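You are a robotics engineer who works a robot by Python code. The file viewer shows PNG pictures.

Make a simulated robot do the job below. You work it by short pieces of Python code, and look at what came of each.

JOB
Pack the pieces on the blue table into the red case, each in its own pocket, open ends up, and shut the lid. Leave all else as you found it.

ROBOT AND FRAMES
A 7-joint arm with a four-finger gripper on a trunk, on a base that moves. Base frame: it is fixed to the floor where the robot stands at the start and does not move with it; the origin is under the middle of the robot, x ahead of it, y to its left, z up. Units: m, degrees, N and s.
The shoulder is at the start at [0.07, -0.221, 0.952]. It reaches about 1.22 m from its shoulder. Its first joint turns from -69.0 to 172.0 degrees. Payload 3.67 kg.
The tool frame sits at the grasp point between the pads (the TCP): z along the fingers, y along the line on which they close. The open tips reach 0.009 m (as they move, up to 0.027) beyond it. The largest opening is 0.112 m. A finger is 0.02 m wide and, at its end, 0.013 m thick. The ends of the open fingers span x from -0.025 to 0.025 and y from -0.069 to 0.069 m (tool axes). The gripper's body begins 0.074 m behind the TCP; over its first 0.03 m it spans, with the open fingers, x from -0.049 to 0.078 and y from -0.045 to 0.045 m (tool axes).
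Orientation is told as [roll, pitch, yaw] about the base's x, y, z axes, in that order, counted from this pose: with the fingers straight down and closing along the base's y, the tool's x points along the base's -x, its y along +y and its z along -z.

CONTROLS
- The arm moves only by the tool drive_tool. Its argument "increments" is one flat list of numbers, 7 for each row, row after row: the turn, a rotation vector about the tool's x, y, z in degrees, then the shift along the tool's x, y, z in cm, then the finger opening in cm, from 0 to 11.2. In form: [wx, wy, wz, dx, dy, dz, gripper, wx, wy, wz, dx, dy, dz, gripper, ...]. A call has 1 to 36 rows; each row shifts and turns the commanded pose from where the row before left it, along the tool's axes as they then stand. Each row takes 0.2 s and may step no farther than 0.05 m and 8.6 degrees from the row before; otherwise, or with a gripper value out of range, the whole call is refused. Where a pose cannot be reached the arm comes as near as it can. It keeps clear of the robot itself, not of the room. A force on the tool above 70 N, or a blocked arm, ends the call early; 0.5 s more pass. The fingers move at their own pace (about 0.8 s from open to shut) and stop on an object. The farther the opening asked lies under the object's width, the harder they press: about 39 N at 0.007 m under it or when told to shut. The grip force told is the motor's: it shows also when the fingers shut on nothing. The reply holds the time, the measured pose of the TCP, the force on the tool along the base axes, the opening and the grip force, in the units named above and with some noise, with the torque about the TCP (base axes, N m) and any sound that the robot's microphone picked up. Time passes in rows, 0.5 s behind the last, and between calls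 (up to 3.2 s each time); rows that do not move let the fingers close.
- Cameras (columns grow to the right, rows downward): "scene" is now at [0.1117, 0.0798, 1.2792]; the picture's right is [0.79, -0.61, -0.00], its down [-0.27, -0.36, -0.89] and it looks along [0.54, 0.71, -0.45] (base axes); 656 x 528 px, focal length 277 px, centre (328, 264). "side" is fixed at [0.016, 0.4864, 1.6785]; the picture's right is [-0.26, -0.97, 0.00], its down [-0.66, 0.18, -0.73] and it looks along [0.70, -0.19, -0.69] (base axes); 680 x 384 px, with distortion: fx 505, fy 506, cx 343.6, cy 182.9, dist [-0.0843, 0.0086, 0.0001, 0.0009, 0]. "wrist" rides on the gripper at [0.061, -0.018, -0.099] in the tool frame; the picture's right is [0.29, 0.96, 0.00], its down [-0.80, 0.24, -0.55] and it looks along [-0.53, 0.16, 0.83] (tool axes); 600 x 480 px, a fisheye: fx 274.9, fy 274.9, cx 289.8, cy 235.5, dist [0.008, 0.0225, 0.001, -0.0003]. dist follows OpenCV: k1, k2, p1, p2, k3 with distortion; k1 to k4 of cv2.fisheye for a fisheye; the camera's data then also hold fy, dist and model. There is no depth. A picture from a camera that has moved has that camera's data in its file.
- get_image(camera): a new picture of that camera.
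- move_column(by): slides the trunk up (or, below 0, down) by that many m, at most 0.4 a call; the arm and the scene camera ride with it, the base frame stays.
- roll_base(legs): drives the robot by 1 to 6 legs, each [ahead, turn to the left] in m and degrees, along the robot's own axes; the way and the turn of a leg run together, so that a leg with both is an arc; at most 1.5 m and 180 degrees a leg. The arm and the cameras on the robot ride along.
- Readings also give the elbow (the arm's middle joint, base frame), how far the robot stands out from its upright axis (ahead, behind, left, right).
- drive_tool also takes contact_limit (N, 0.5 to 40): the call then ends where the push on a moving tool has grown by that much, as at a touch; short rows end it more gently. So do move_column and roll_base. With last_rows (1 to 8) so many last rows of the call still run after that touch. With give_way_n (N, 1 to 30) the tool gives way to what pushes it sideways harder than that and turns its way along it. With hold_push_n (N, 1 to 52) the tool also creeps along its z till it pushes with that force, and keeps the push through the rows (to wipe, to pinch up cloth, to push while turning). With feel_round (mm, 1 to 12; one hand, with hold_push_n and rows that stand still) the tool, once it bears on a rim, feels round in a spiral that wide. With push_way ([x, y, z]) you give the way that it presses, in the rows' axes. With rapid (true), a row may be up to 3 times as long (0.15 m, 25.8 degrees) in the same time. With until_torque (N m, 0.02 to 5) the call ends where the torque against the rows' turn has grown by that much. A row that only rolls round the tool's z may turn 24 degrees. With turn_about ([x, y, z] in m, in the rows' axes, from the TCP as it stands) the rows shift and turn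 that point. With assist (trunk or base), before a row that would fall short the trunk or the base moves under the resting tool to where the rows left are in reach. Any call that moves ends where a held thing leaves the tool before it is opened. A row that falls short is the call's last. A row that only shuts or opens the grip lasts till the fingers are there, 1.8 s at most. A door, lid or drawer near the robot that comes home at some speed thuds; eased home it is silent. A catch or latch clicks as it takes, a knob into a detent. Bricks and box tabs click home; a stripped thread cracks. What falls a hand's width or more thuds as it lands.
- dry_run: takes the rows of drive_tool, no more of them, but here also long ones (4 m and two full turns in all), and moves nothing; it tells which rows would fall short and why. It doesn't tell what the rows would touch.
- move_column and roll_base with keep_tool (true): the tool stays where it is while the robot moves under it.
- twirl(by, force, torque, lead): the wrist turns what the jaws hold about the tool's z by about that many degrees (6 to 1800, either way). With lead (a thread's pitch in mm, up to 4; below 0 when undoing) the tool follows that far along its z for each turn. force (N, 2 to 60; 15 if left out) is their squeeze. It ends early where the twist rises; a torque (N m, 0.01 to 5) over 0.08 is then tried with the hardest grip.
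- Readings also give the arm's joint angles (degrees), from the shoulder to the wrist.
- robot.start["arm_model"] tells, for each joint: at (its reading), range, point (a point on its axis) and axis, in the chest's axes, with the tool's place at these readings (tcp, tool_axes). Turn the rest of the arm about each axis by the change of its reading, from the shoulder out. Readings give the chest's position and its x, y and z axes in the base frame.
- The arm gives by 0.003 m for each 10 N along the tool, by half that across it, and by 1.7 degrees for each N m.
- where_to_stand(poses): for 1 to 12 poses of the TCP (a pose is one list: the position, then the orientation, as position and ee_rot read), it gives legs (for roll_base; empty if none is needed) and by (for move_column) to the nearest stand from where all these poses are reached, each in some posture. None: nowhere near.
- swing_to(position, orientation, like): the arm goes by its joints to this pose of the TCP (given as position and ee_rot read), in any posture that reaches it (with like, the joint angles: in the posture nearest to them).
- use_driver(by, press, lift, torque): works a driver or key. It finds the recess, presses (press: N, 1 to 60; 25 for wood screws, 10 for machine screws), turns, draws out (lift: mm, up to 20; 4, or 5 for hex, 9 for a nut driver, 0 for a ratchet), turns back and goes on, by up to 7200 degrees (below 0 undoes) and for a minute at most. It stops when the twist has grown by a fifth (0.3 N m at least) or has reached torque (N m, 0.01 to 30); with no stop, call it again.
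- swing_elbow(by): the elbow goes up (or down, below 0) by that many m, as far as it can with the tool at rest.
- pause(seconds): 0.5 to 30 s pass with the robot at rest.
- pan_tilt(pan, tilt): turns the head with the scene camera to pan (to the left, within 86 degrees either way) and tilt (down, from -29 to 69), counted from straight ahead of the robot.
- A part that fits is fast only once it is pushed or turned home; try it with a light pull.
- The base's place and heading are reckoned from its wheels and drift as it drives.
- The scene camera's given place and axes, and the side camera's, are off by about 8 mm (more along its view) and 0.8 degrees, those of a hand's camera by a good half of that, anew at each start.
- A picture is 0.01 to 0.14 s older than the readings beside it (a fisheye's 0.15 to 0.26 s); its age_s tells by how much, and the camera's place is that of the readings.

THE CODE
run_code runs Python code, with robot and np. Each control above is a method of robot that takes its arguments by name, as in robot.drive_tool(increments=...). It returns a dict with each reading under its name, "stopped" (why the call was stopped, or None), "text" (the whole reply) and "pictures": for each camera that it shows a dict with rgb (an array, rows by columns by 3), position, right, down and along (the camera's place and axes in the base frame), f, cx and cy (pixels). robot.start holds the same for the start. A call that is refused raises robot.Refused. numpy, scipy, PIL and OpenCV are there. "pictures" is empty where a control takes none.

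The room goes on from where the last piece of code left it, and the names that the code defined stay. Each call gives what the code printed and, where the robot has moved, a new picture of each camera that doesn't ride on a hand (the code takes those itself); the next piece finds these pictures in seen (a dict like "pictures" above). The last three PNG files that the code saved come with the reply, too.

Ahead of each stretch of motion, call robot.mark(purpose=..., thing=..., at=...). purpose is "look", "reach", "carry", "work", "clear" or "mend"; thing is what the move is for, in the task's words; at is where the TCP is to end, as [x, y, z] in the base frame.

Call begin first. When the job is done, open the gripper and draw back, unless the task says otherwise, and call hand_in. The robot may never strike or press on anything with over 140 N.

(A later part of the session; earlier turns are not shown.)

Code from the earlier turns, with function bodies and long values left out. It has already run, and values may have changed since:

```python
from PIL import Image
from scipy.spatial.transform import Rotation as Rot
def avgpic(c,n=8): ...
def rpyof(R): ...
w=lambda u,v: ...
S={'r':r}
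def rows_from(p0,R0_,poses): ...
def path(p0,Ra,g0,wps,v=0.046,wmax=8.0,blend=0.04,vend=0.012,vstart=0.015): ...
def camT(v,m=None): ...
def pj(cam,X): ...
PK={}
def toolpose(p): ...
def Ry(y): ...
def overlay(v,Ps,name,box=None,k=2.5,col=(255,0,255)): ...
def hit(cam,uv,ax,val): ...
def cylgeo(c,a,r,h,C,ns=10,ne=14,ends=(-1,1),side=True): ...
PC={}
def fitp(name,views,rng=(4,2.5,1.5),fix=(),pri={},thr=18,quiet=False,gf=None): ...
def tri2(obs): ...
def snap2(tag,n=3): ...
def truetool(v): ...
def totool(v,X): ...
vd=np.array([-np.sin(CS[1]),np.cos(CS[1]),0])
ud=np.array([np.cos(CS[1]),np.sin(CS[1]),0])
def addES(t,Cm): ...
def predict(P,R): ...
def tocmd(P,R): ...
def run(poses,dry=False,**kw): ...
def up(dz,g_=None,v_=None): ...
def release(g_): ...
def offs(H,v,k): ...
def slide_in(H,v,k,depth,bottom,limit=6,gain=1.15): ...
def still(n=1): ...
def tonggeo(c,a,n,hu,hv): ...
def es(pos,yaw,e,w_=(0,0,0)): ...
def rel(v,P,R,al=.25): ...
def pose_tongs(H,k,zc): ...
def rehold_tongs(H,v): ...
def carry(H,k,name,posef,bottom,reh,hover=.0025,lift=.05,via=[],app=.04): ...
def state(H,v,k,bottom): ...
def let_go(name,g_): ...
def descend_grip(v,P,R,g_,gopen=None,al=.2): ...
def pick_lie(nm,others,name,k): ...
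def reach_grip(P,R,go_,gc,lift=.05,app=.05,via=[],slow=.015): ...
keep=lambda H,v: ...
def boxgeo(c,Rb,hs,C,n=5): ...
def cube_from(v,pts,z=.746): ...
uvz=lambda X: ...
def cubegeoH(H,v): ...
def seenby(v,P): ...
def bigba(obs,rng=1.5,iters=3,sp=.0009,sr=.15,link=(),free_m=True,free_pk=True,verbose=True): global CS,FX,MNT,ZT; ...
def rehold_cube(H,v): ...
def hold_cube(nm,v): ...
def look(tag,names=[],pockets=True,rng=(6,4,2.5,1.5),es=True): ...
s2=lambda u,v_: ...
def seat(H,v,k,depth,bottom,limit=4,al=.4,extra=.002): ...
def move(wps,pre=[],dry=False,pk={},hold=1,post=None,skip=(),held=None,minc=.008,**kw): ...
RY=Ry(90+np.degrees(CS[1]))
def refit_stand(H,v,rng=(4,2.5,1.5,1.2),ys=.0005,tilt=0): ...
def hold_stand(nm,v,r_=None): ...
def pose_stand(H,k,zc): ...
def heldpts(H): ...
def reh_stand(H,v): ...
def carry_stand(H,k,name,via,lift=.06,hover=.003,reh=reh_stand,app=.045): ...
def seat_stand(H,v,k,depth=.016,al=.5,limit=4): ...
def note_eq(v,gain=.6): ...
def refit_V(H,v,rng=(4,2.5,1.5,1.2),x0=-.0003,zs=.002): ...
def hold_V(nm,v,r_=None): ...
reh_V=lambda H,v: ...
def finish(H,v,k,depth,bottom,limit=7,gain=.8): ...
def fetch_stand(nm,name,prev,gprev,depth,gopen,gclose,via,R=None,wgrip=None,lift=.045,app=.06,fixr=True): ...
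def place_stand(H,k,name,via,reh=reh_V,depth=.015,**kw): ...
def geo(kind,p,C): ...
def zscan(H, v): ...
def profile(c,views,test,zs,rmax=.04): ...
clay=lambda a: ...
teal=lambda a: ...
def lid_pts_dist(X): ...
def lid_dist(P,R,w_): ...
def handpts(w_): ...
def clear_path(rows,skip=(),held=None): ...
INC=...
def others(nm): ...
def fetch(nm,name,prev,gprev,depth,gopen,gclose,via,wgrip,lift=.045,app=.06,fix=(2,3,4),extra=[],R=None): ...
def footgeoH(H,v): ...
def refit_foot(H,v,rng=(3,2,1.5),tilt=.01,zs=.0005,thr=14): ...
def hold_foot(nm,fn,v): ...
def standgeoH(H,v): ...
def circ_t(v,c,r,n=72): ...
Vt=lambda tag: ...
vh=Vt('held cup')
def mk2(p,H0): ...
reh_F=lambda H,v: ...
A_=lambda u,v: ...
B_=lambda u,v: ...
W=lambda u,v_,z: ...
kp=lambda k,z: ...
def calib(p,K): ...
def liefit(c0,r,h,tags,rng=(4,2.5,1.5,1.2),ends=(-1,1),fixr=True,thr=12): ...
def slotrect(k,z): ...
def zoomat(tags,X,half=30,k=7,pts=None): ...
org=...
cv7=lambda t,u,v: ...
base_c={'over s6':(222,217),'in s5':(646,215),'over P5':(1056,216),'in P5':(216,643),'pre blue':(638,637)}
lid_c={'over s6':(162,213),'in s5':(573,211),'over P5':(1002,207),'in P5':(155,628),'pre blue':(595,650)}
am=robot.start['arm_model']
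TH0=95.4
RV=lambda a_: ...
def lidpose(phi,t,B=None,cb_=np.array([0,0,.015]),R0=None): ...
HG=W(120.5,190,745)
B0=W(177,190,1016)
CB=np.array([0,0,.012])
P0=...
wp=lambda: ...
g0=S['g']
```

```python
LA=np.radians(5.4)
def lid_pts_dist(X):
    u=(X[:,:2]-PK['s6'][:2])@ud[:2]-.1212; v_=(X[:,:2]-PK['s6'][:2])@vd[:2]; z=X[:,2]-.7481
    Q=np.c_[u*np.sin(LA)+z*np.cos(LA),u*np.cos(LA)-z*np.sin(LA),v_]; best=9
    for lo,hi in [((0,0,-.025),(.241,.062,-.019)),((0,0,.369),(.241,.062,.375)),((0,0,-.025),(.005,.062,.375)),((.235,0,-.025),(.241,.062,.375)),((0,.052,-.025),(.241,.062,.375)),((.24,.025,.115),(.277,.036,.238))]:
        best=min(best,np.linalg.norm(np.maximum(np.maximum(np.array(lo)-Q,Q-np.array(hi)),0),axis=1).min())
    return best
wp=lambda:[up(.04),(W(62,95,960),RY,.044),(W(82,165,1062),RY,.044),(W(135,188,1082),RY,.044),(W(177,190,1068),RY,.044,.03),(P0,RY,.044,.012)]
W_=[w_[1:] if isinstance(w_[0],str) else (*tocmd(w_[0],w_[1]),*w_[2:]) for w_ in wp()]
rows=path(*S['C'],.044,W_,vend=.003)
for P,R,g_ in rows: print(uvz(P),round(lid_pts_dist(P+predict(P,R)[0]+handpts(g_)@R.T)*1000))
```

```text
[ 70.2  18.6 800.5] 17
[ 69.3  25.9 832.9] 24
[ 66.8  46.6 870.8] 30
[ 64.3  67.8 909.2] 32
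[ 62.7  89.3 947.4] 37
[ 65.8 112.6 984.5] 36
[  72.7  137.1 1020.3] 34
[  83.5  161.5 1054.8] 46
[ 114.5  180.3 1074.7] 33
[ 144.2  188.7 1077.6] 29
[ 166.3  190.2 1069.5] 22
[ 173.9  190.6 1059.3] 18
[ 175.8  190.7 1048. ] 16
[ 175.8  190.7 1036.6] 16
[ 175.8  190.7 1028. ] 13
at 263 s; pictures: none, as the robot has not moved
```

```python
let_go('steel diffuser',.044)
robot.mark(purpose='reach',thing='lid handle of the red case',at=list(P0))
move(wp(),pk=dict(vend=.002))
v=snap2('at handle'); v['d']=np.r_[0,0,0,(v['tcp']-toolpose(v)[0])*.5]; S['v']=v
Image.fromarray(v['rgb']).resize((1500,1200),Image.BICUBIC).save('w1.png')
a2=avgpic('scene',6); Image.fromarray(a2['rgb']).crop((190,150,400,385)).resize((1050,1175),Image.BICUBIC).save('a.png')
b2=avgpic('side',6); Image.fromarray(b2['rgb']).crop((0,150,300,384)).resize((1200,936),Image.BICUBIC).save('b.png')
```

```text
t 263.6 pos [0.5913, 0.5428, 0.7811] rot [0.0, 0.0, 98.4] F [-0.6, 0.7, -0.9] M [-0.01, -0.02, 0.01] w 0.0438 gf 0.1 q [120.7, 62.4, 57.1, 110.2, -78.7, -80.6, -30.1] elbow [0.3798, 0.1168, 1.0717]
   >> mean force: [-0.17, -0.75, 1.01]
   clearance mm {'lid': 13, 'P4': 22}
t 267.2 pos [0.6695, 0.7276, 1.0272] rot [0.0, 0.0, 98.4] F [0.7, -0.5, 0.6] M [0.02, 0.02, -0.01] w 0.0438 gf 0.1 q [124.9, 36.6, 67.1, 79.0, -63.1, -94.8, -35.2] elbow [0.4235, 0.3161, 1.1915]
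std 0.6515474869264654
std 0.6609352123248323
at 267 s; pictures: scene, side, w1.png, a.png, b.png
```

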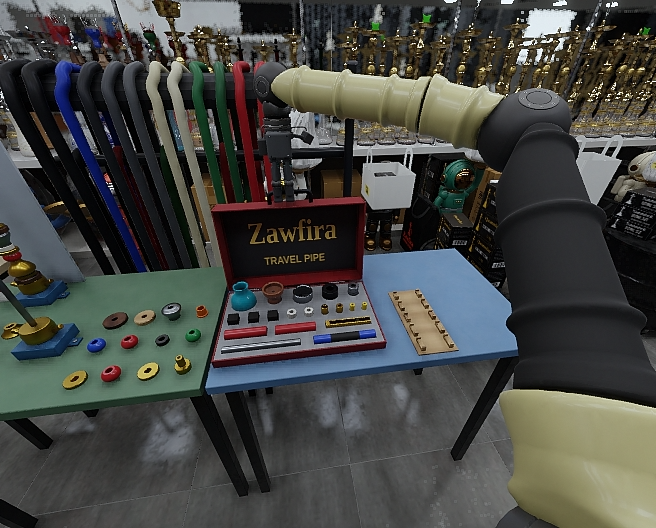

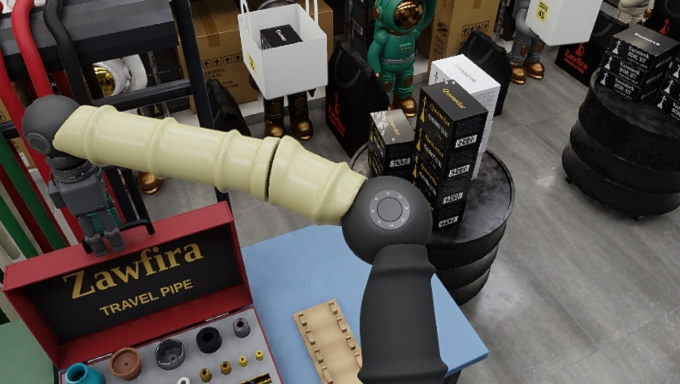

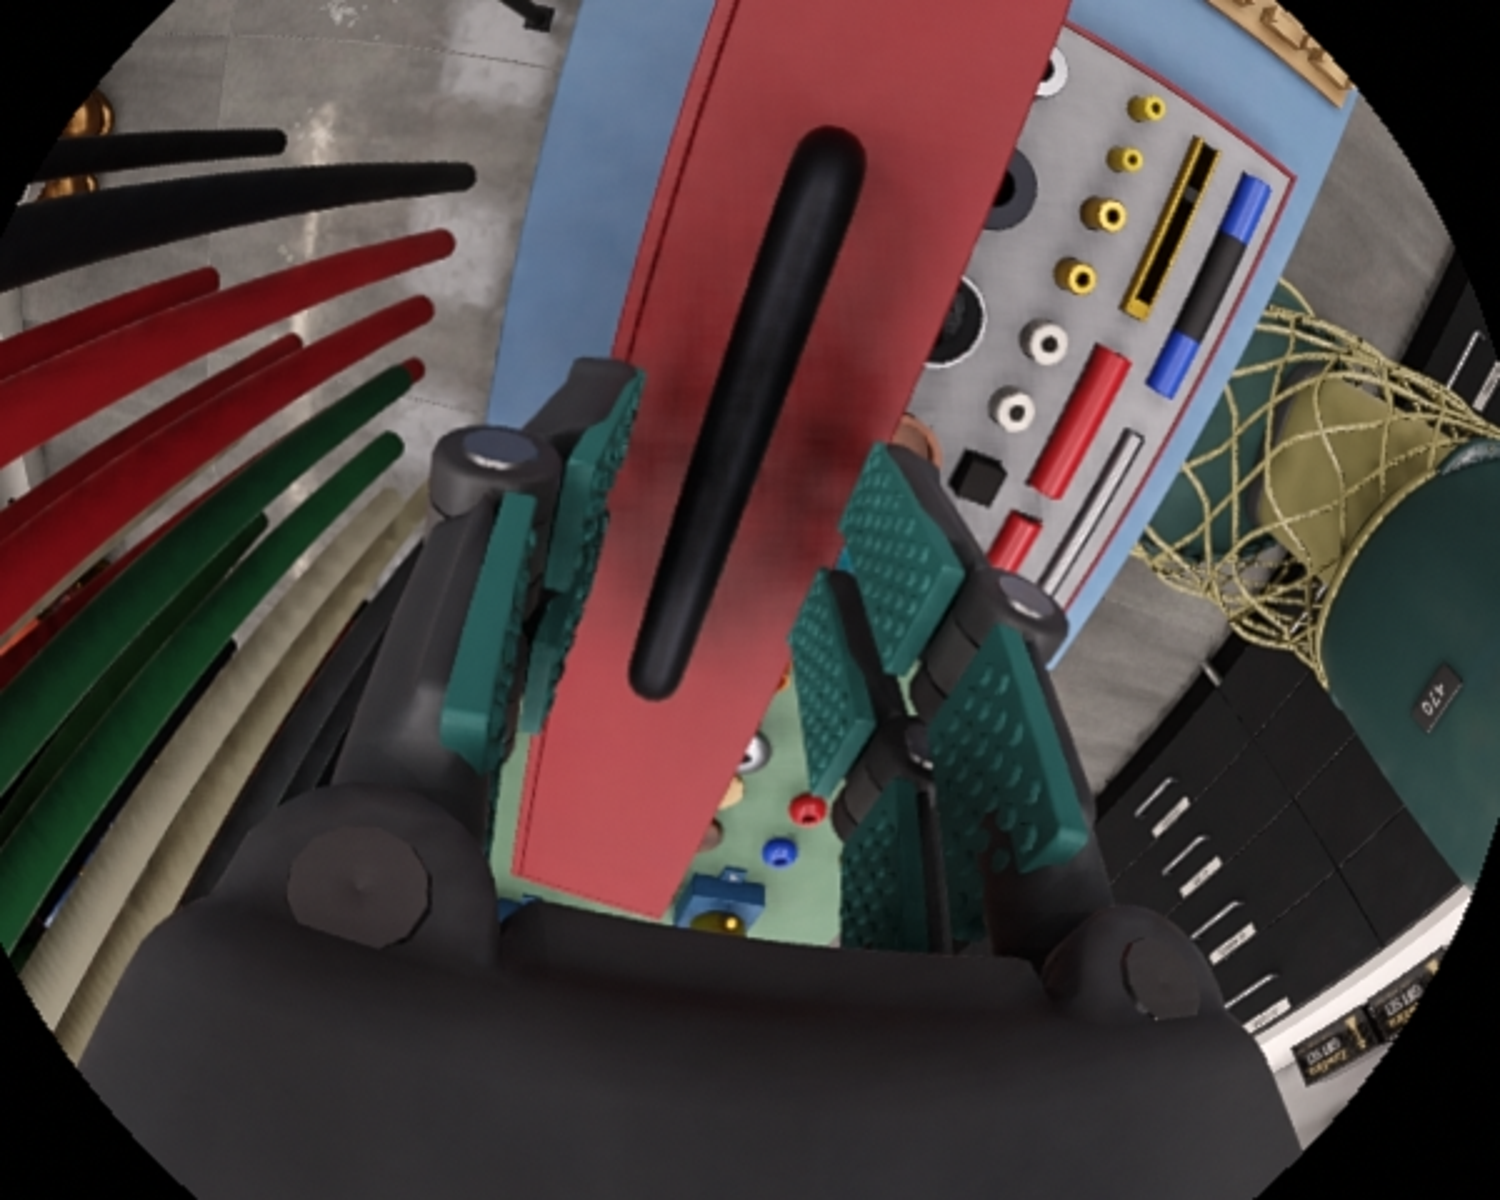

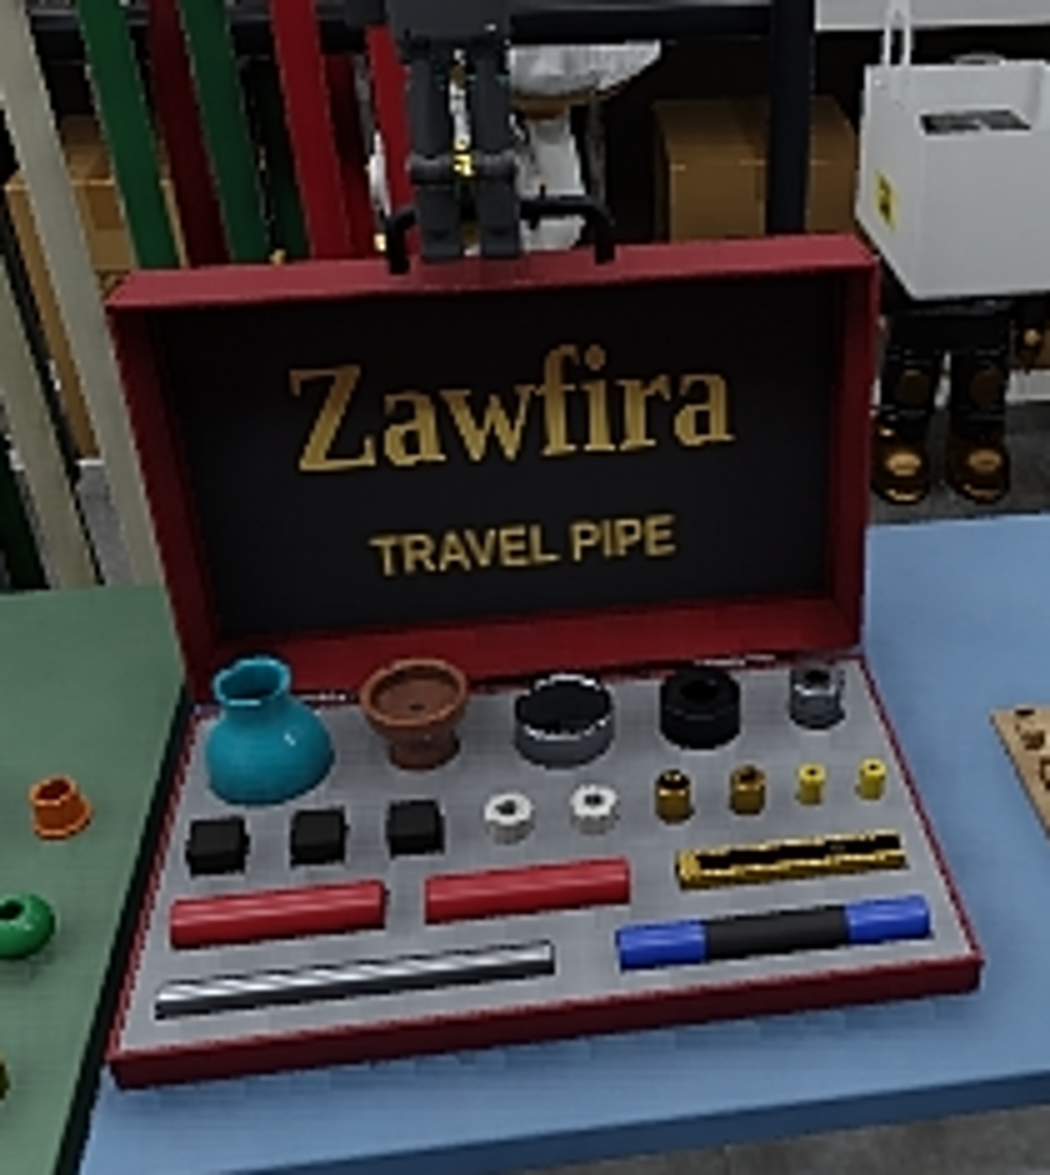

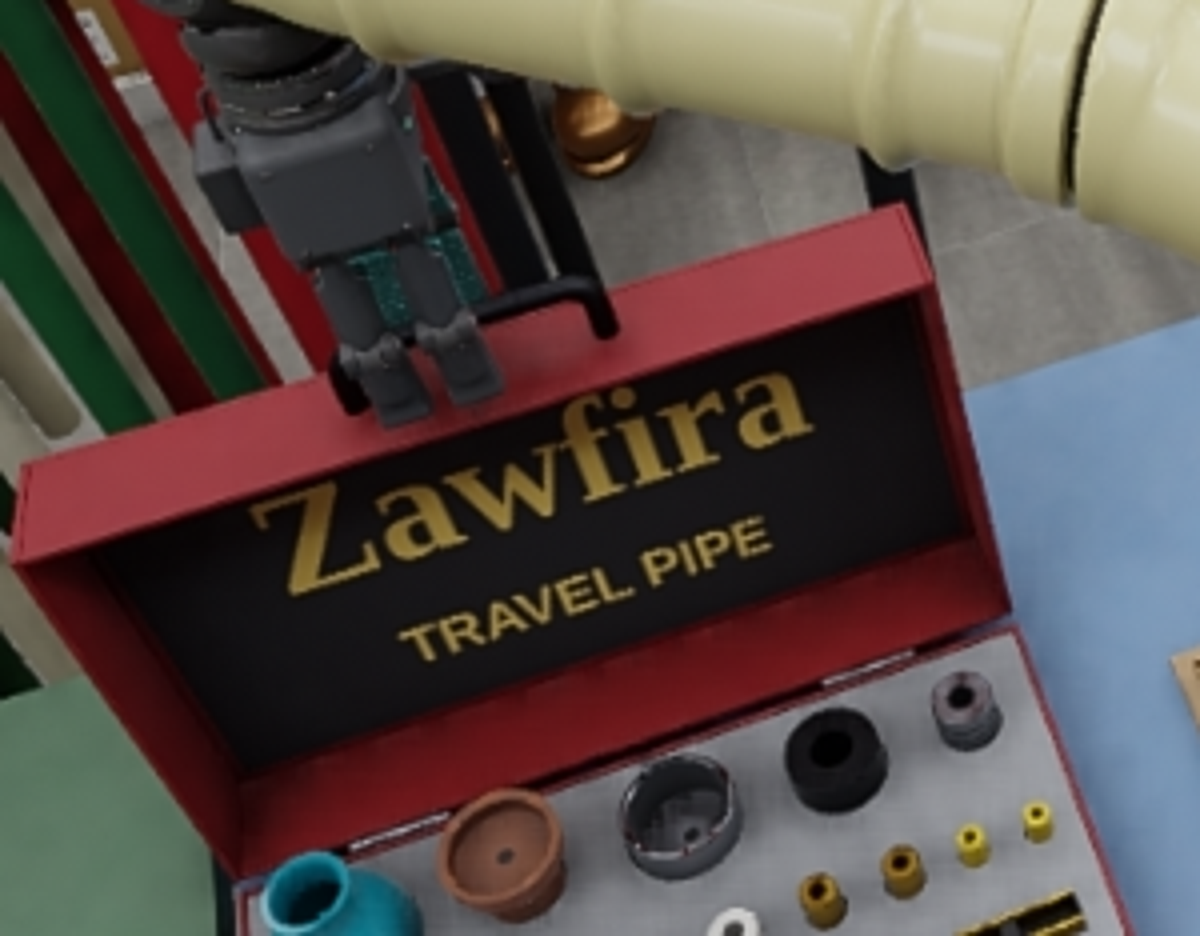

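```python
pt,R=truetool(v); print(uvz(pt),rpyof(R),'cmd',uvz(S['C'][0]))
for z in (1.012,1.016,1.020):
    def gf(p,C):
        a_=vd+p[3]*ud; return cylgeo(p[:3],a_/np.linalg.norm(a_),p[4],.042,C,ns=14,ends=())
    PC['_h']=('x',np.r_[W(178,176,z*1000),0,.005]); p=fitp('_h',[v],rng=(8,4,2.5,1.5),thr=12,gf=gf,fix=(1,2)); del PC['_h']
    print(z,uvz(p[:3]),'in tool',totool(v,p[:3])*1000,'ends',[uvz(x) for x in hit(camT(v),[w(828,126),w(652,700)],2,z-.002)])
    print('   wall corners',[uvz(x) for x in hit(camT(v),[w(512,876)],2,z-.034)],[uvz(x) for x in hit(camT(v),[w(661,918),w(1070,3),w(897,425)],2,z-.0285)],[uvz(x) for x in hit(camT(v),[w(718,2),w(612,350)],2,z-.034)])
```

```text
[ 176.   190.1 1026.9] [-0.0228 -0.0893 98.3305] cmd [ 175.8  190.7 1028. ]
_h [ 674.3  714.  1012.     0.3    4.2] [(28, 0.11)]
1.012 [ 179.3  175.8 1012. ] in tool [14.3276 -3.2527 14.8942] ends [array([ 182.7,  115.4, 1010. ]), array([ 179.4,  233.1, 1010. ])]
   wall corners [array([207. , 378.6, 978. ])] [array([145.1, 377.6, 983.5]), array([144.8,  68.9, 983.5]), array([145. , 165.4, 983.5])] [array([207. ,  94.5, 978. ]), array([207.5, 169.4, 978. ])]
_h [ 675.   714.  1016.     0.8    4.1] [(28, 0.16)]
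1.016 [ 179.9  175.7 1016. ] in tool [14.416  -3.9007 10.8943] ends [array([ 183.1,  115.9, 1014. ]), array([ 179.9,  229.3, 1014. ])]
   wall corners [array([206.7, 371.5, 982. ])] [array([146.5, 370.3, 987.5]), array([146.3,  70.6, 987.5]), array([146.5, 164.3, 987.5])] [array([206.6,  95.5, 982. ]), array([207.1, 168.3, 982. ])]
_h [ 675.5  714.  1020.     0.3    3.9] [(28, 0.18)]
1.02 [ 180.4  175.7 1020. ] in tool [14.4768 -4.36    6.8943] ends [array([ 183.5,  116.4, 1018. ]), array([ 180.5,  225.5, 1018. ])]
   wall corners [array([206.3, 364.5, 986. ])] [array([147.9, 363.1, 991.5]), array([147.7,  72.3, 991.5]), array([147.9, 163.2, 991.5])] [array([206.2,  96.4, 986. ]), array([206.7, 167.1, 986. ])]
at 267 s; pictures: none, as the robot has not moved
```

```python
HG=W(120.5,190,745); B0=W(179.5,190,1013.5); CB=np.array([0,0,.0115]); TH0=95.7; TE=16
P0,_=lidpose(0,0,cb_=CB); addES(truetool(v),S['C'])
robot.mark(purpose='reach',thing='lid handle of the red case',at=list(P0))
Pc=S['C'][0]+(P0-pt)*.9; Rc=S['C'][1]
N=28; s_=np.arange(1,N+1)/N; s_=np.interp(s_,np.linspace(0,1,1001),np.cumsum(np.minimum(1,np.minimum(np.linspace(0,1,1001)/.22+.08,(1-np.linspace(0,1,1001))/.25+.1)))); s_/=s_[-1]
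PH1=TH0-6
def lidrow(phi):
    P,R=tocmd(*lidpose(phi,TE*phi/TH0,cb_=CB)); return P,R,.004
arc=[lidrow(PH1*s) for s in s_]
print('start mismatch mm',(lidrow(0)[0]-Pc)*1000,'steps',np.round(np.linalg.norm(np.diff([r[0] for r in arc],axis=0),axis=1)*1000))
d=robot.dry_run(increments=rows_from(*S['C'],[(Pc,Rc,.044),(Pc,Rc,.004)]+arc+[lidrow(TH0+.7)]))['text']; print(d); assert 'every row' in d
run([(Pc,Rc,.030),(Pc,Rc,.004)])
assert .005<S['r']['width']<.010
vh=snap2('held handle'); Image.fromarray(vh['rgb']).resize((1200,960),Image.BICUBIC).save('w1.png')
robot.mark(purpose='work',thing='lid of the red case',at=list(lidpose(TH0,TE,cb_=CB)[0]))
run(arc+[arc[-1]]); print(S['r']['text'])
v=snap2('lid near'); Image.fromarray(v['rgb']).resize((1200,960),Image.BICUBIC).save('w2.png')
```

```text
start mismatch mm [ 0.3482  0.0388 -0.1918] steps [ 6.  9. 12. 16. 19. 19. 19. 19. 19. 19. 19. 19. 19. 19. 19. 19. 19. 19. 19. 19. 19. 17. 14. 11.  9.  6.  3.]
every row is in reach
t 267.9 pos [0.6726, 0.7289, 1.0253] rot [0.0, -0.1, 98.4] F [0.9, 1.1, 0.4] M [0.01, 0.0, -0.03] w 0.0115 gf 27.2 q [124.7, 36.4, 67.0, 78.3, -63.1, -94.7, -35.6] elbow [0.4253, 0.3192, 1.1924]
Traceback (most recent call last):
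  File "code114", line 13, in <module>
    assert .005<S['r']['width']<.010
           ^^^^^^^^^^^^^^^^^^^^^^^^^
AssertionError
at 268 s; pictures: scene, side
```

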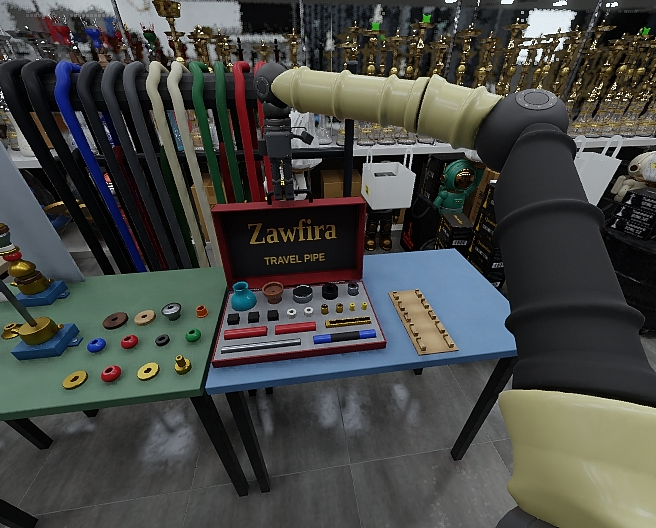

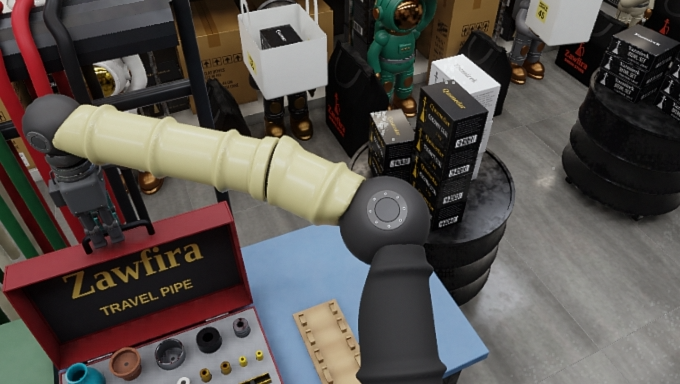

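```python
vh=snap2('held handle'); vh['d']=np.r_[0,0,0,(vh['tcp']-toolpose(vh)[0])*.5]; va=Vt('at handle'); print(vh['width'])
ims=[]
for vv,u0 in ((va,177.5),(vh,177.5)):
    PC['_h']=('x',np.r_[W(u0,176,1013.5),0,.006]); p=fitp('_h',[vv],rng=(2.5,2,1.5),thr=12,gf=gf,fix=(1,2)); del PC['_h']
    print(uvz(p[:3]),'in tool',totool(vv,p[:3])*1000,'tool',uvz(truetool(vv)[0]))
    overlay(vv,[gf(p,camT(vv)[1])[0]],'t.png',(200,30,400,330),3.5); ims.append(np.array(Image.open('t.png')))
Image.fromarray(np.hstack(ims)).save('t.png')
```

```text
0.0115
_h [ 672.   713.9 1013.5   -3.4    6.7] [(15, 0.24)]
[ 176.9  176.1 1013.5] in tool [14.0527 -0.8927 13.3936] tool [ 176.   190.1 1026.9]
_h [ 672.2  713.9 1013.5    4.5    5.6] [(6, 0.22)]
[ 177.1  176.1 1013.5] in tool [14.8506  2.6738 12.6506] tool [ 179.8  190.9 1026.2]
at 268 s; pictures: t.png
```

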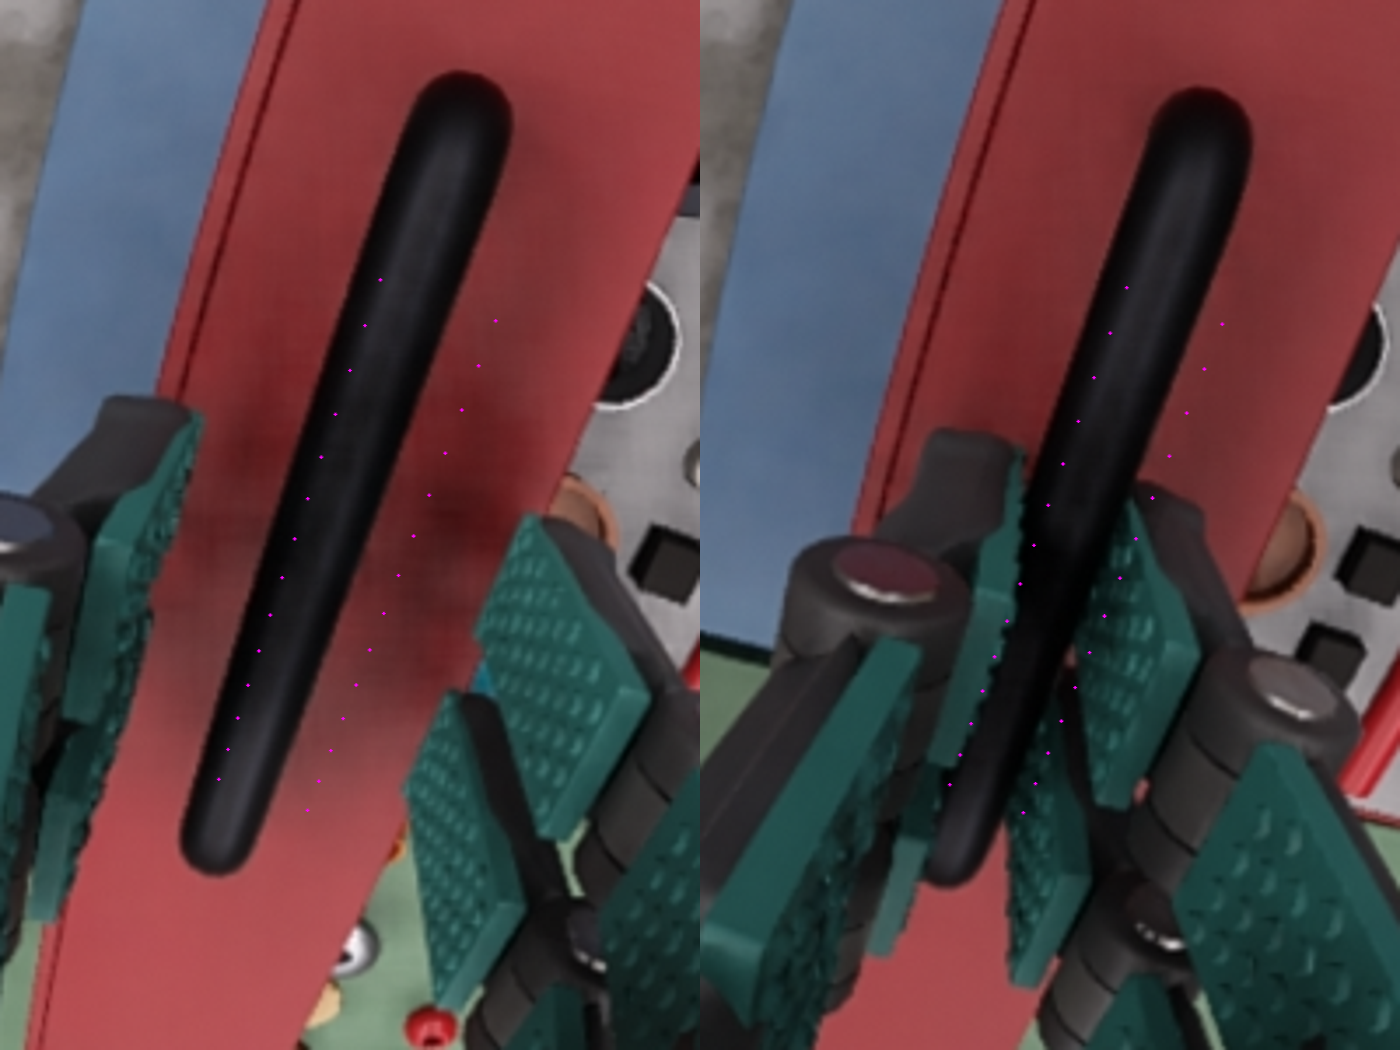

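```python
ims=[]
for vv,u0 in ((va,181.),(vh,180.3)):
    PC['_h']=('x',np.r_[W(u0,176,1013.5),0,.0058]); p=fitp('_h',[vv],rng=(3,2,1.5),thr=12,gf=gf,fix=(1,2)); del PC['_h']
    print(uvz(p[:3]),'in tool',totool(vv,p[:3])*1000,'tool',uvz(truetool(vv)[0]))
    overlay(vv,[gf(p,camT(vv)[1])[0]],'t.png',(200,30,400,330),3.5); ims.append(np.array(Image.open('t.png')))
Image.fromarray(np.hstack(ims)).save('t.png'); print(uvz(S['C'][0]))
```

```text
_h [ 676.1  714.4 1013.5    1.5    5.7] [(28, 0.05)]
[ 181.1  176.  1013.5] in tool [14.1538 -5.0765 13.3951] tool [ 176.   190.1 1026.9]
_h [ 674.9  714.3 1013.5   -0.3    5.7] [(9, 0.06)]
[ 179.9  176.1 1013.5] in tool [14.8555 -0.1354 12.6508] tool [ 179.8  190.9 1026.2]
[ 179.   190.6 1026.3]
at 268 s; pictures: t.png
```

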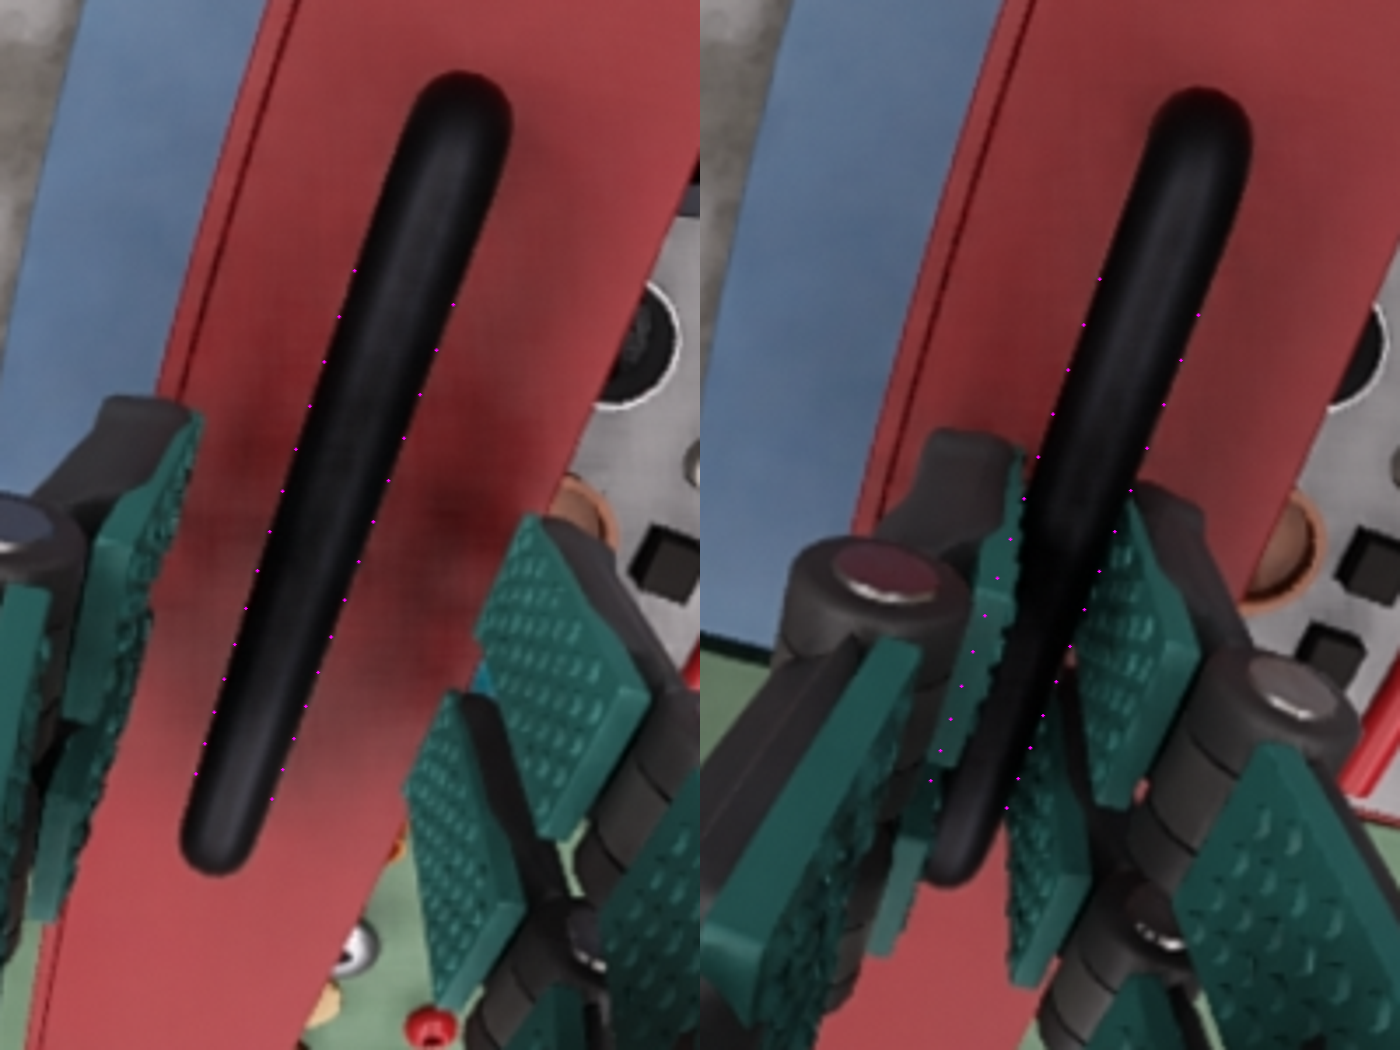

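```python
HG=W(120.5,190.5,745); B0=W(180,190.5,1013.5); CB=np.array([0,0,.0127]); TH0=95.5; TE=18; PH1=TH0-7
def lidrow(phi,bias=.001):
    Bb=B0-(B0-HG)/np.linalg.norm(B0-HG)*bias*min(phi/60,1)
    P,R=tocmd(*lidpose(phi,TE*phi/TH0,B=Bb,cb_=CB)); return P,R,.004
arc=[lidrow(PH1*s) for s in s_]; print('start mismatch mm',(lidrow(0)[0]-S['C'][0])*1000)
d=robot.dry_run(increments=rows_from(*S['C'],arc+[lidrow(TH0+1)]))['text']; print(d); assert 'every row' in d
robot.mark(purpose='work',thing='lid of the red case',at=list(lidpose(TH0,TE,cb_=CB)[0]))
run(arc+[arc[-1]]); print(S['r']['text'])
v=snap2('lid near'); v['d']=np.r_[0,0,0,(v['tcp']-toolpose(v)[0])*.5]; S['v']=v; Image.fromarray(v['rgb']).resize((1200,960),Image.BICUBIC).save('w2.png')
```

```text
start mismatch mm [0.7707 0.6059 1.0082]
every row is in reach
t 273.8 pos [0.3477, 0.6806, 0.8232] rot [-16.8, 0.9, 98.7] F [1.7, -1.5, -1.0] M [-0.29, -0.3, 0.26] w 0.0115 gf 27.9 q [129.1, 45.7, 60.6, 139.8, -88.8, -75.5, 15.6] elbow [0.3986, 0.231, 1.1839]
time: 273.8
position: [0.3477, 0.6806, 0.8232]
ee_rot: [-16.8, 0.9, 98.7]
contact_force: [1.7, -1.5, -1.0]
moment: [-0.29, -0.3, 0.26]
width: 0.0115
gripper_force: 27.9
joint angles: [129.1, 45.7, 60.6, 139.8, -88.8, -75.5, 15.6]
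elbow: [0.3986, 0.231, 1.1839]
joints allow a turn about the tool's z of: [150.0, -180.0]
trunk travel left (down, up): [-0.401, 0.439]
robot x, y, heading: [-0.183, 0.5826, 25.6]
stands out: [0.554, 0.28, 0.3, 0.664]
chest position: [-0.1862, 0.5868, 0.9539]
chest axes: [[0.9037, 0.4282, -0.0002], [-0.4282, 0.9037, 0.0005], [0.0005, -0.0004, 1.0]]
head pan, tilt: [-24.1, 34.0]
at 274 s; pictures: scene, side, w2.png
```

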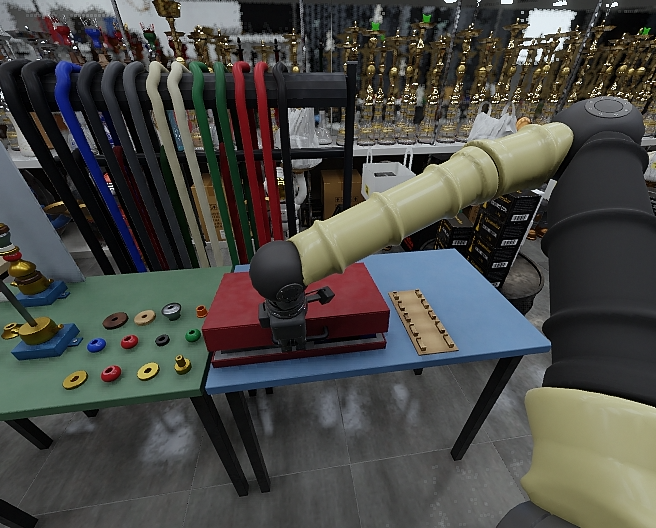

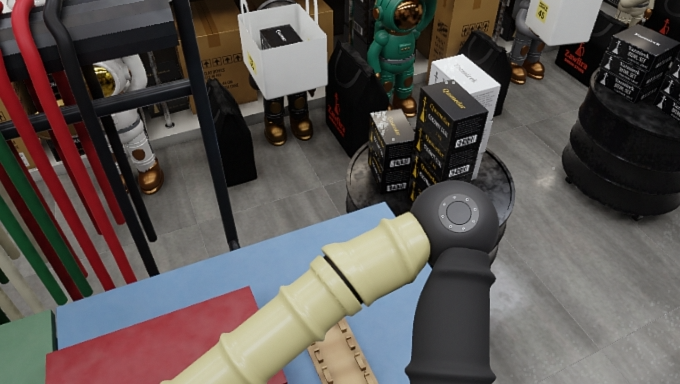

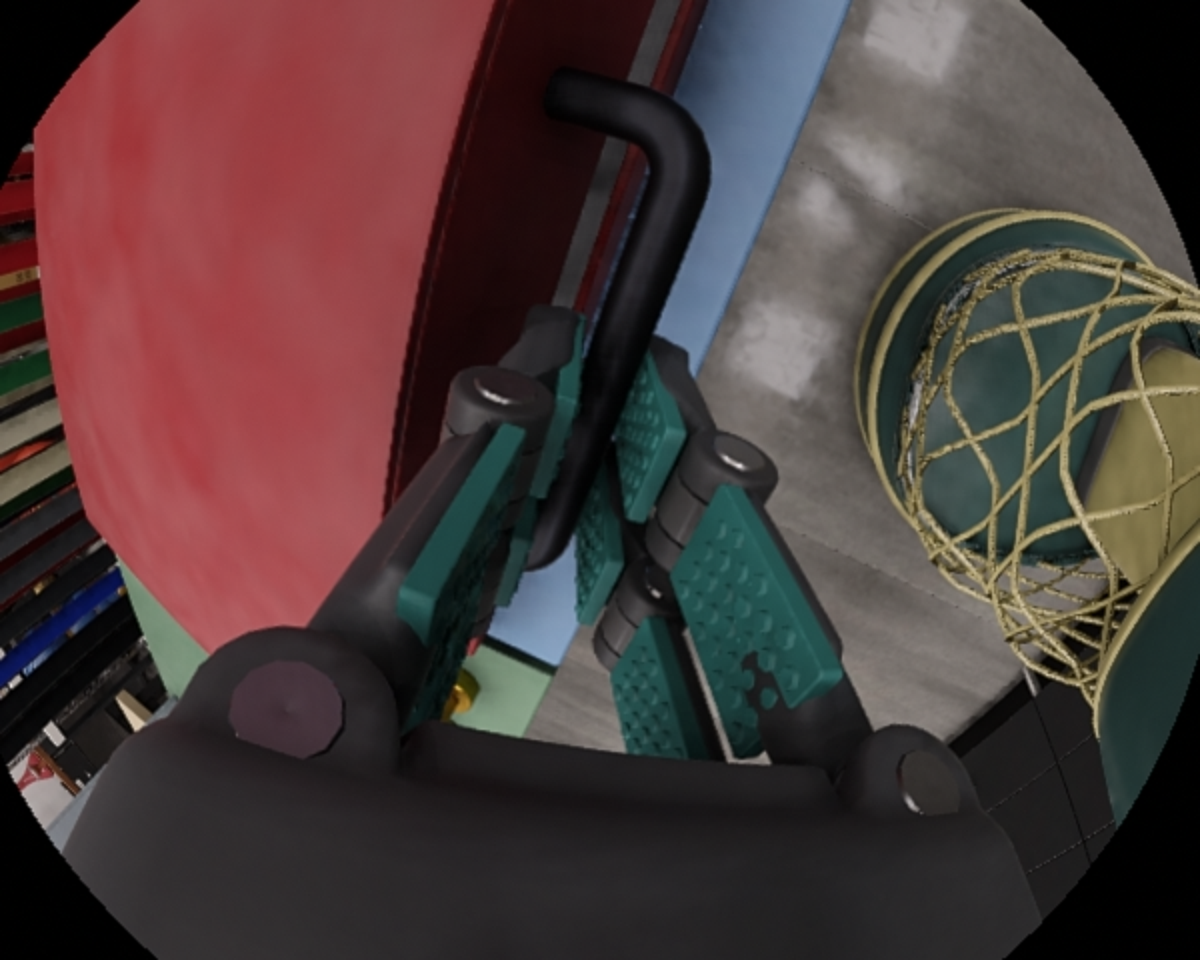

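```python
phis=np.r_[np.linspace(PH1,TH0-1.5,7)[1:],np.linspace(TH0-1.5,TH0+1.5,7)[1:]]
fin=[lidrow(p_) for p_ in phis]
d=robot.dry_run(increments=rows_from(*S['C'],fin))['text']; print(d)
if 'every row' not in d:
    TEo=TE; fin=[(*tocmd(*lidpose(p_,TE*PH1/TH0,B=B0-(B0-HG)/np.linalg.norm(B0-HG)*.001,cb_=CB)),.004) for p_ in phis]; d=robot.dry_run(increments=rows_from(*S['C'],fin))['text']; print(d)
assert 'every row' in d
run(fin,contact_limit=8); print(S['r']['text'])
v=snap2('lid home'); v['d']=np.r_[0,0,0,(v['tcp']-toolpose(v)[0])*.5]; S['v']=v; Image.fromarray(v['rgb']).resize((1200,960),Image.BICUBIC).save('w2.png')
print(uvz(truetool(v)[0]),'planned shut',uvz(lidpose(TH0,TE,cb_=CB)[0]))
a2=avgpic('scene',8); Image.fromarray(a2['rgb']).crop((190,250,410,390)).resize((1320,840),Image.BICUBIC).save('a.png')
```

```text
every row is in reach
t 276.3 pos [0.3414, 0.6804, 0.7912] rot [-18.1, 0.9, 98.6] F [4.6, -2.3, 2.4] M [-0.55, -0.15, 0.0] w 0.0115 gf 28.2 q [127.3, 44.2, 57.9, 141.8, -94.6, -73.9, 20.0] elbow [0.4125, 0.2456, 1.1757]
   >> stopped in row 10: the force on the tool changed by as much as was asked; the commanded pose now lies on the row's line, as far along as the tool got
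time: 276.3
position: [0.3414, 0.6804, 0.7912]
ee_rot: [-18.1, 0.9, 98.6]
contact_force: [4.6, -2.3, 2.4]
moment: [-0.55, -0.15, 0.0]
width: 0.0115
gripper_force: 28.2
joint angles: [127.3, 44.2, 57.9, 141.8, -94.6, -73.9, 20.0]
elbow: [0.4125, 0.2456, 1.1757]
joints allow a turn about the tool's z of: [150.0, -190.0]
trunk travel left (down, up): [-0.401, 0.439]
robot x, y, heading: [-0.183, 0.5826, 25.6]
stands out: [0.549, 0.28, 0.3, 0.655]
chest position: [-0.1861, 0.5868, 0.9539]
chest axes: [[0.9036, 0.4283, -0.0003], [-0.4283, 0.9036, 0.0006], [0.0006, -0.0004, 1.0]]
head pan, tilt: [-24.1, 34.0]
stopped in row 10: the force on the tool changed by as much as was asked; the commanded pose now lies on the row's line, as far along as the tool got
[-154.9  191.3  791.2] planned shut [-156.4  190.5  790.6]
std 0.6794459934883637
at 276 s; pictures: scene, side, w2.png, a.png
```

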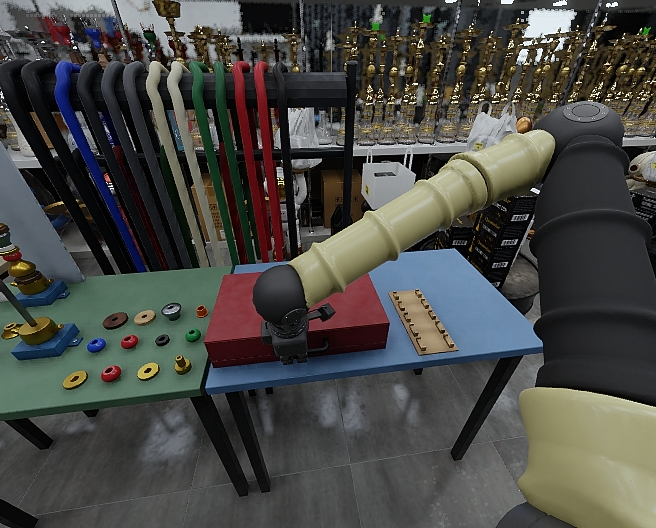

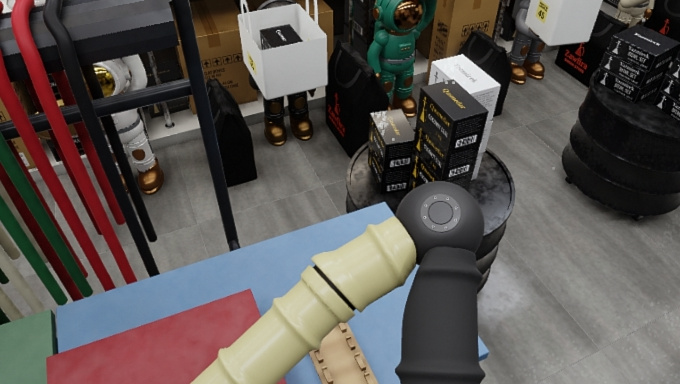

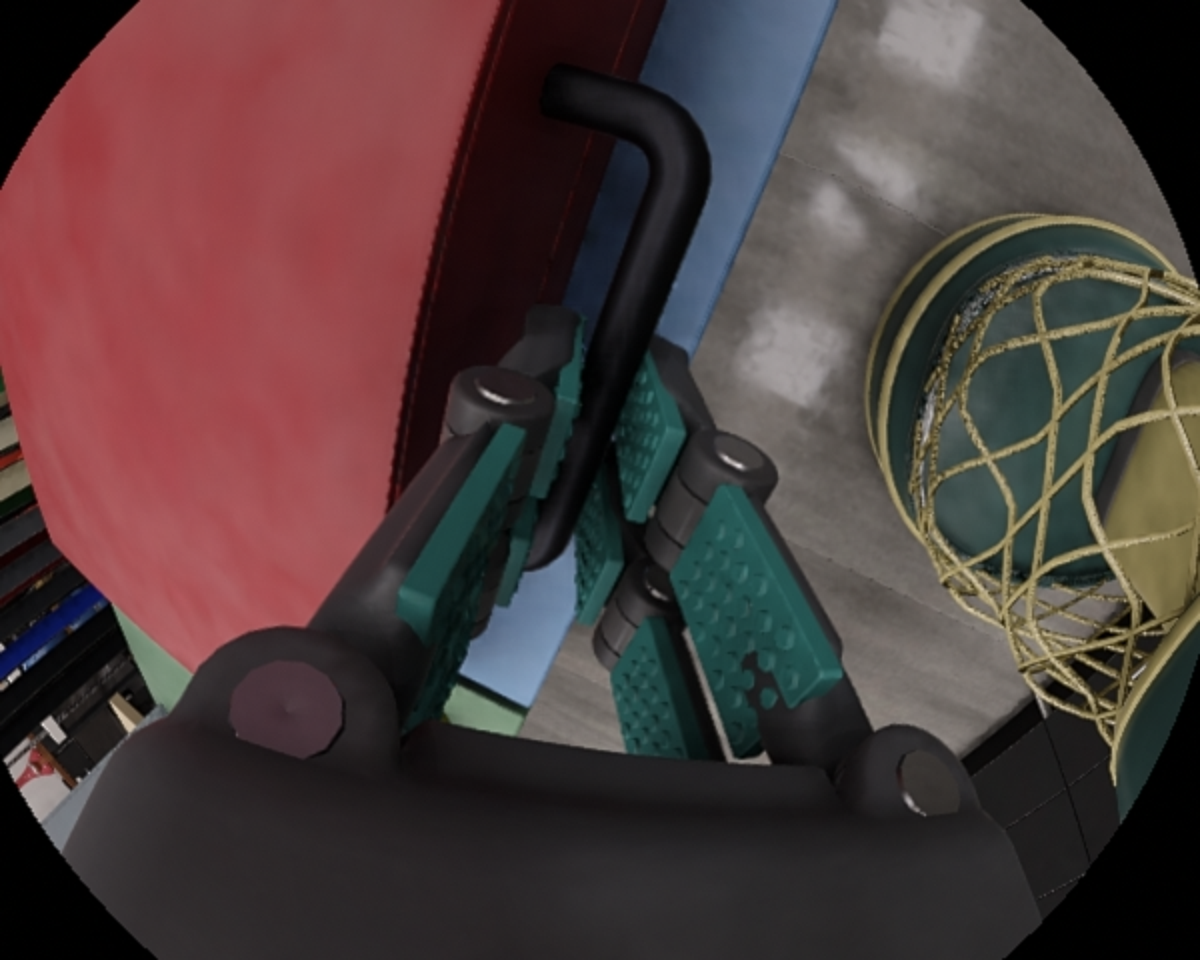

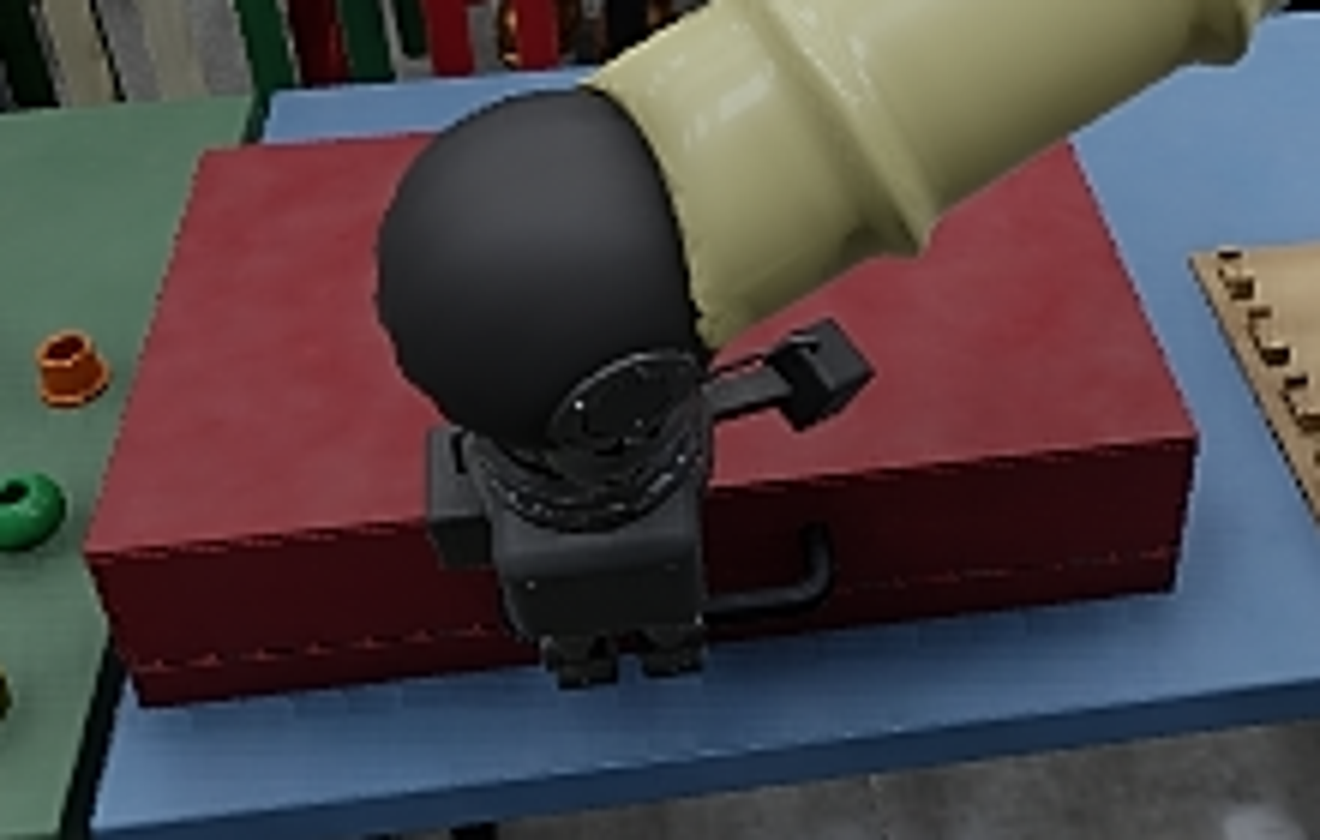

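```python
Pt,Rt=truetool(v); Pc,Rc=S['C']; k=9
Pc=fin[k][0].copy(); Pc[2]=S['C'][0][2]; zt=Rc[:,2]
Pend=W(-150,170,950); Rend=RV(10)@RY
rows=[(Pc,Rc,.021)]
back=path(Pc,Rc,.021,[(Pc-zt*.032,Rc,.021,.014),(Pc-zt*.04+[0,0,.03],Rc,.04),(Pend,Rend,.08)],blend=.012,vstart=.006,vend=.004)
d=robot.dry_run(increments=rows_from(*S['C'],rows+back))['text']; print(d,len(back)); assert 'every row' in d
robot.mark(purpose='clear',thing='lid of the red case',at=list(Pend))
run(rows); run(back+[back[-1]]); print(S['r']['text'])
v=snap2('end'); Image.fromarray(v['rgb']).resize((1200,960),Image.BICUBIC).save('w2.png')
a2=avgpic('scene',8); Image.fromarray(a2['rgb']).crop((190,250,410,390)).resize((1320,840),Image.BICUBIC).save('a.png')
```

```text
every row is in reach 7
t 277.8 pos [0.3416, 0.68, 0.7908] rot [-18.2, 0.8, 98.8] F [-0.2, 0.5, 0.3] M [-0.01, -0.01, 0.01] w 0.0213 gf 0.1 q [127.3, 44.3, 57.9, 141.8, -94.7, -73.8, 19.9] elbow [0.4097, 0.2473, 1.1768]
   >> mean force: [0.22, 0.89, 0.18]
t 279.7 pos [0.3496, 0.6627, 0.9503] rot [-9.8, 0.2, 98.2] F [0.3, 1.2, -0.2] M [0.01, 0.0, 0.0] w 0.08 gf 0.0 q [138.3, 50.2, 66.7, 132.7, -67.6, -83.0, 2.5] elbow [0.3592, 0.1807, 1.2098]
time: 279.7
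position: [0.3496, 0.6627, 0.9503]
ee_rot: [-9.8, 0.2, 98.2]
contact_force: [0.3, 1.2, -0.2]
moment: [0.01, 0.0, 0.0]
width: 0.08
gripper_force: 0.0
joint angles: [138.3, 50.2, 66.7, 132.7, -67.6, -83.0, 2.5]
elbow: [0.3592, 0.1807, 1.2098]
joints allow a turn about the tool's z of: [190.0, -180.0]
trunk travel left (down, up): [-0.401, 0.439]
robot x, y, heading: [-0.183, 0.5825, 25.6]
stands out: [0.577, 0.28, 0.3, 0.689]
chest position: [-0.1863, 0.5869, 0.9534]
chest axes: [[0.9037, 0.4282, -0.0001], [-0.4282, 0.9037, 0.0004], [0.0003, -0.0003, 1.0]]
head pan, tilt: [-24.1, 34.0]
std 0.6784225359884443
at 280 s; pictures: scene, side, w2.png, a.png
```

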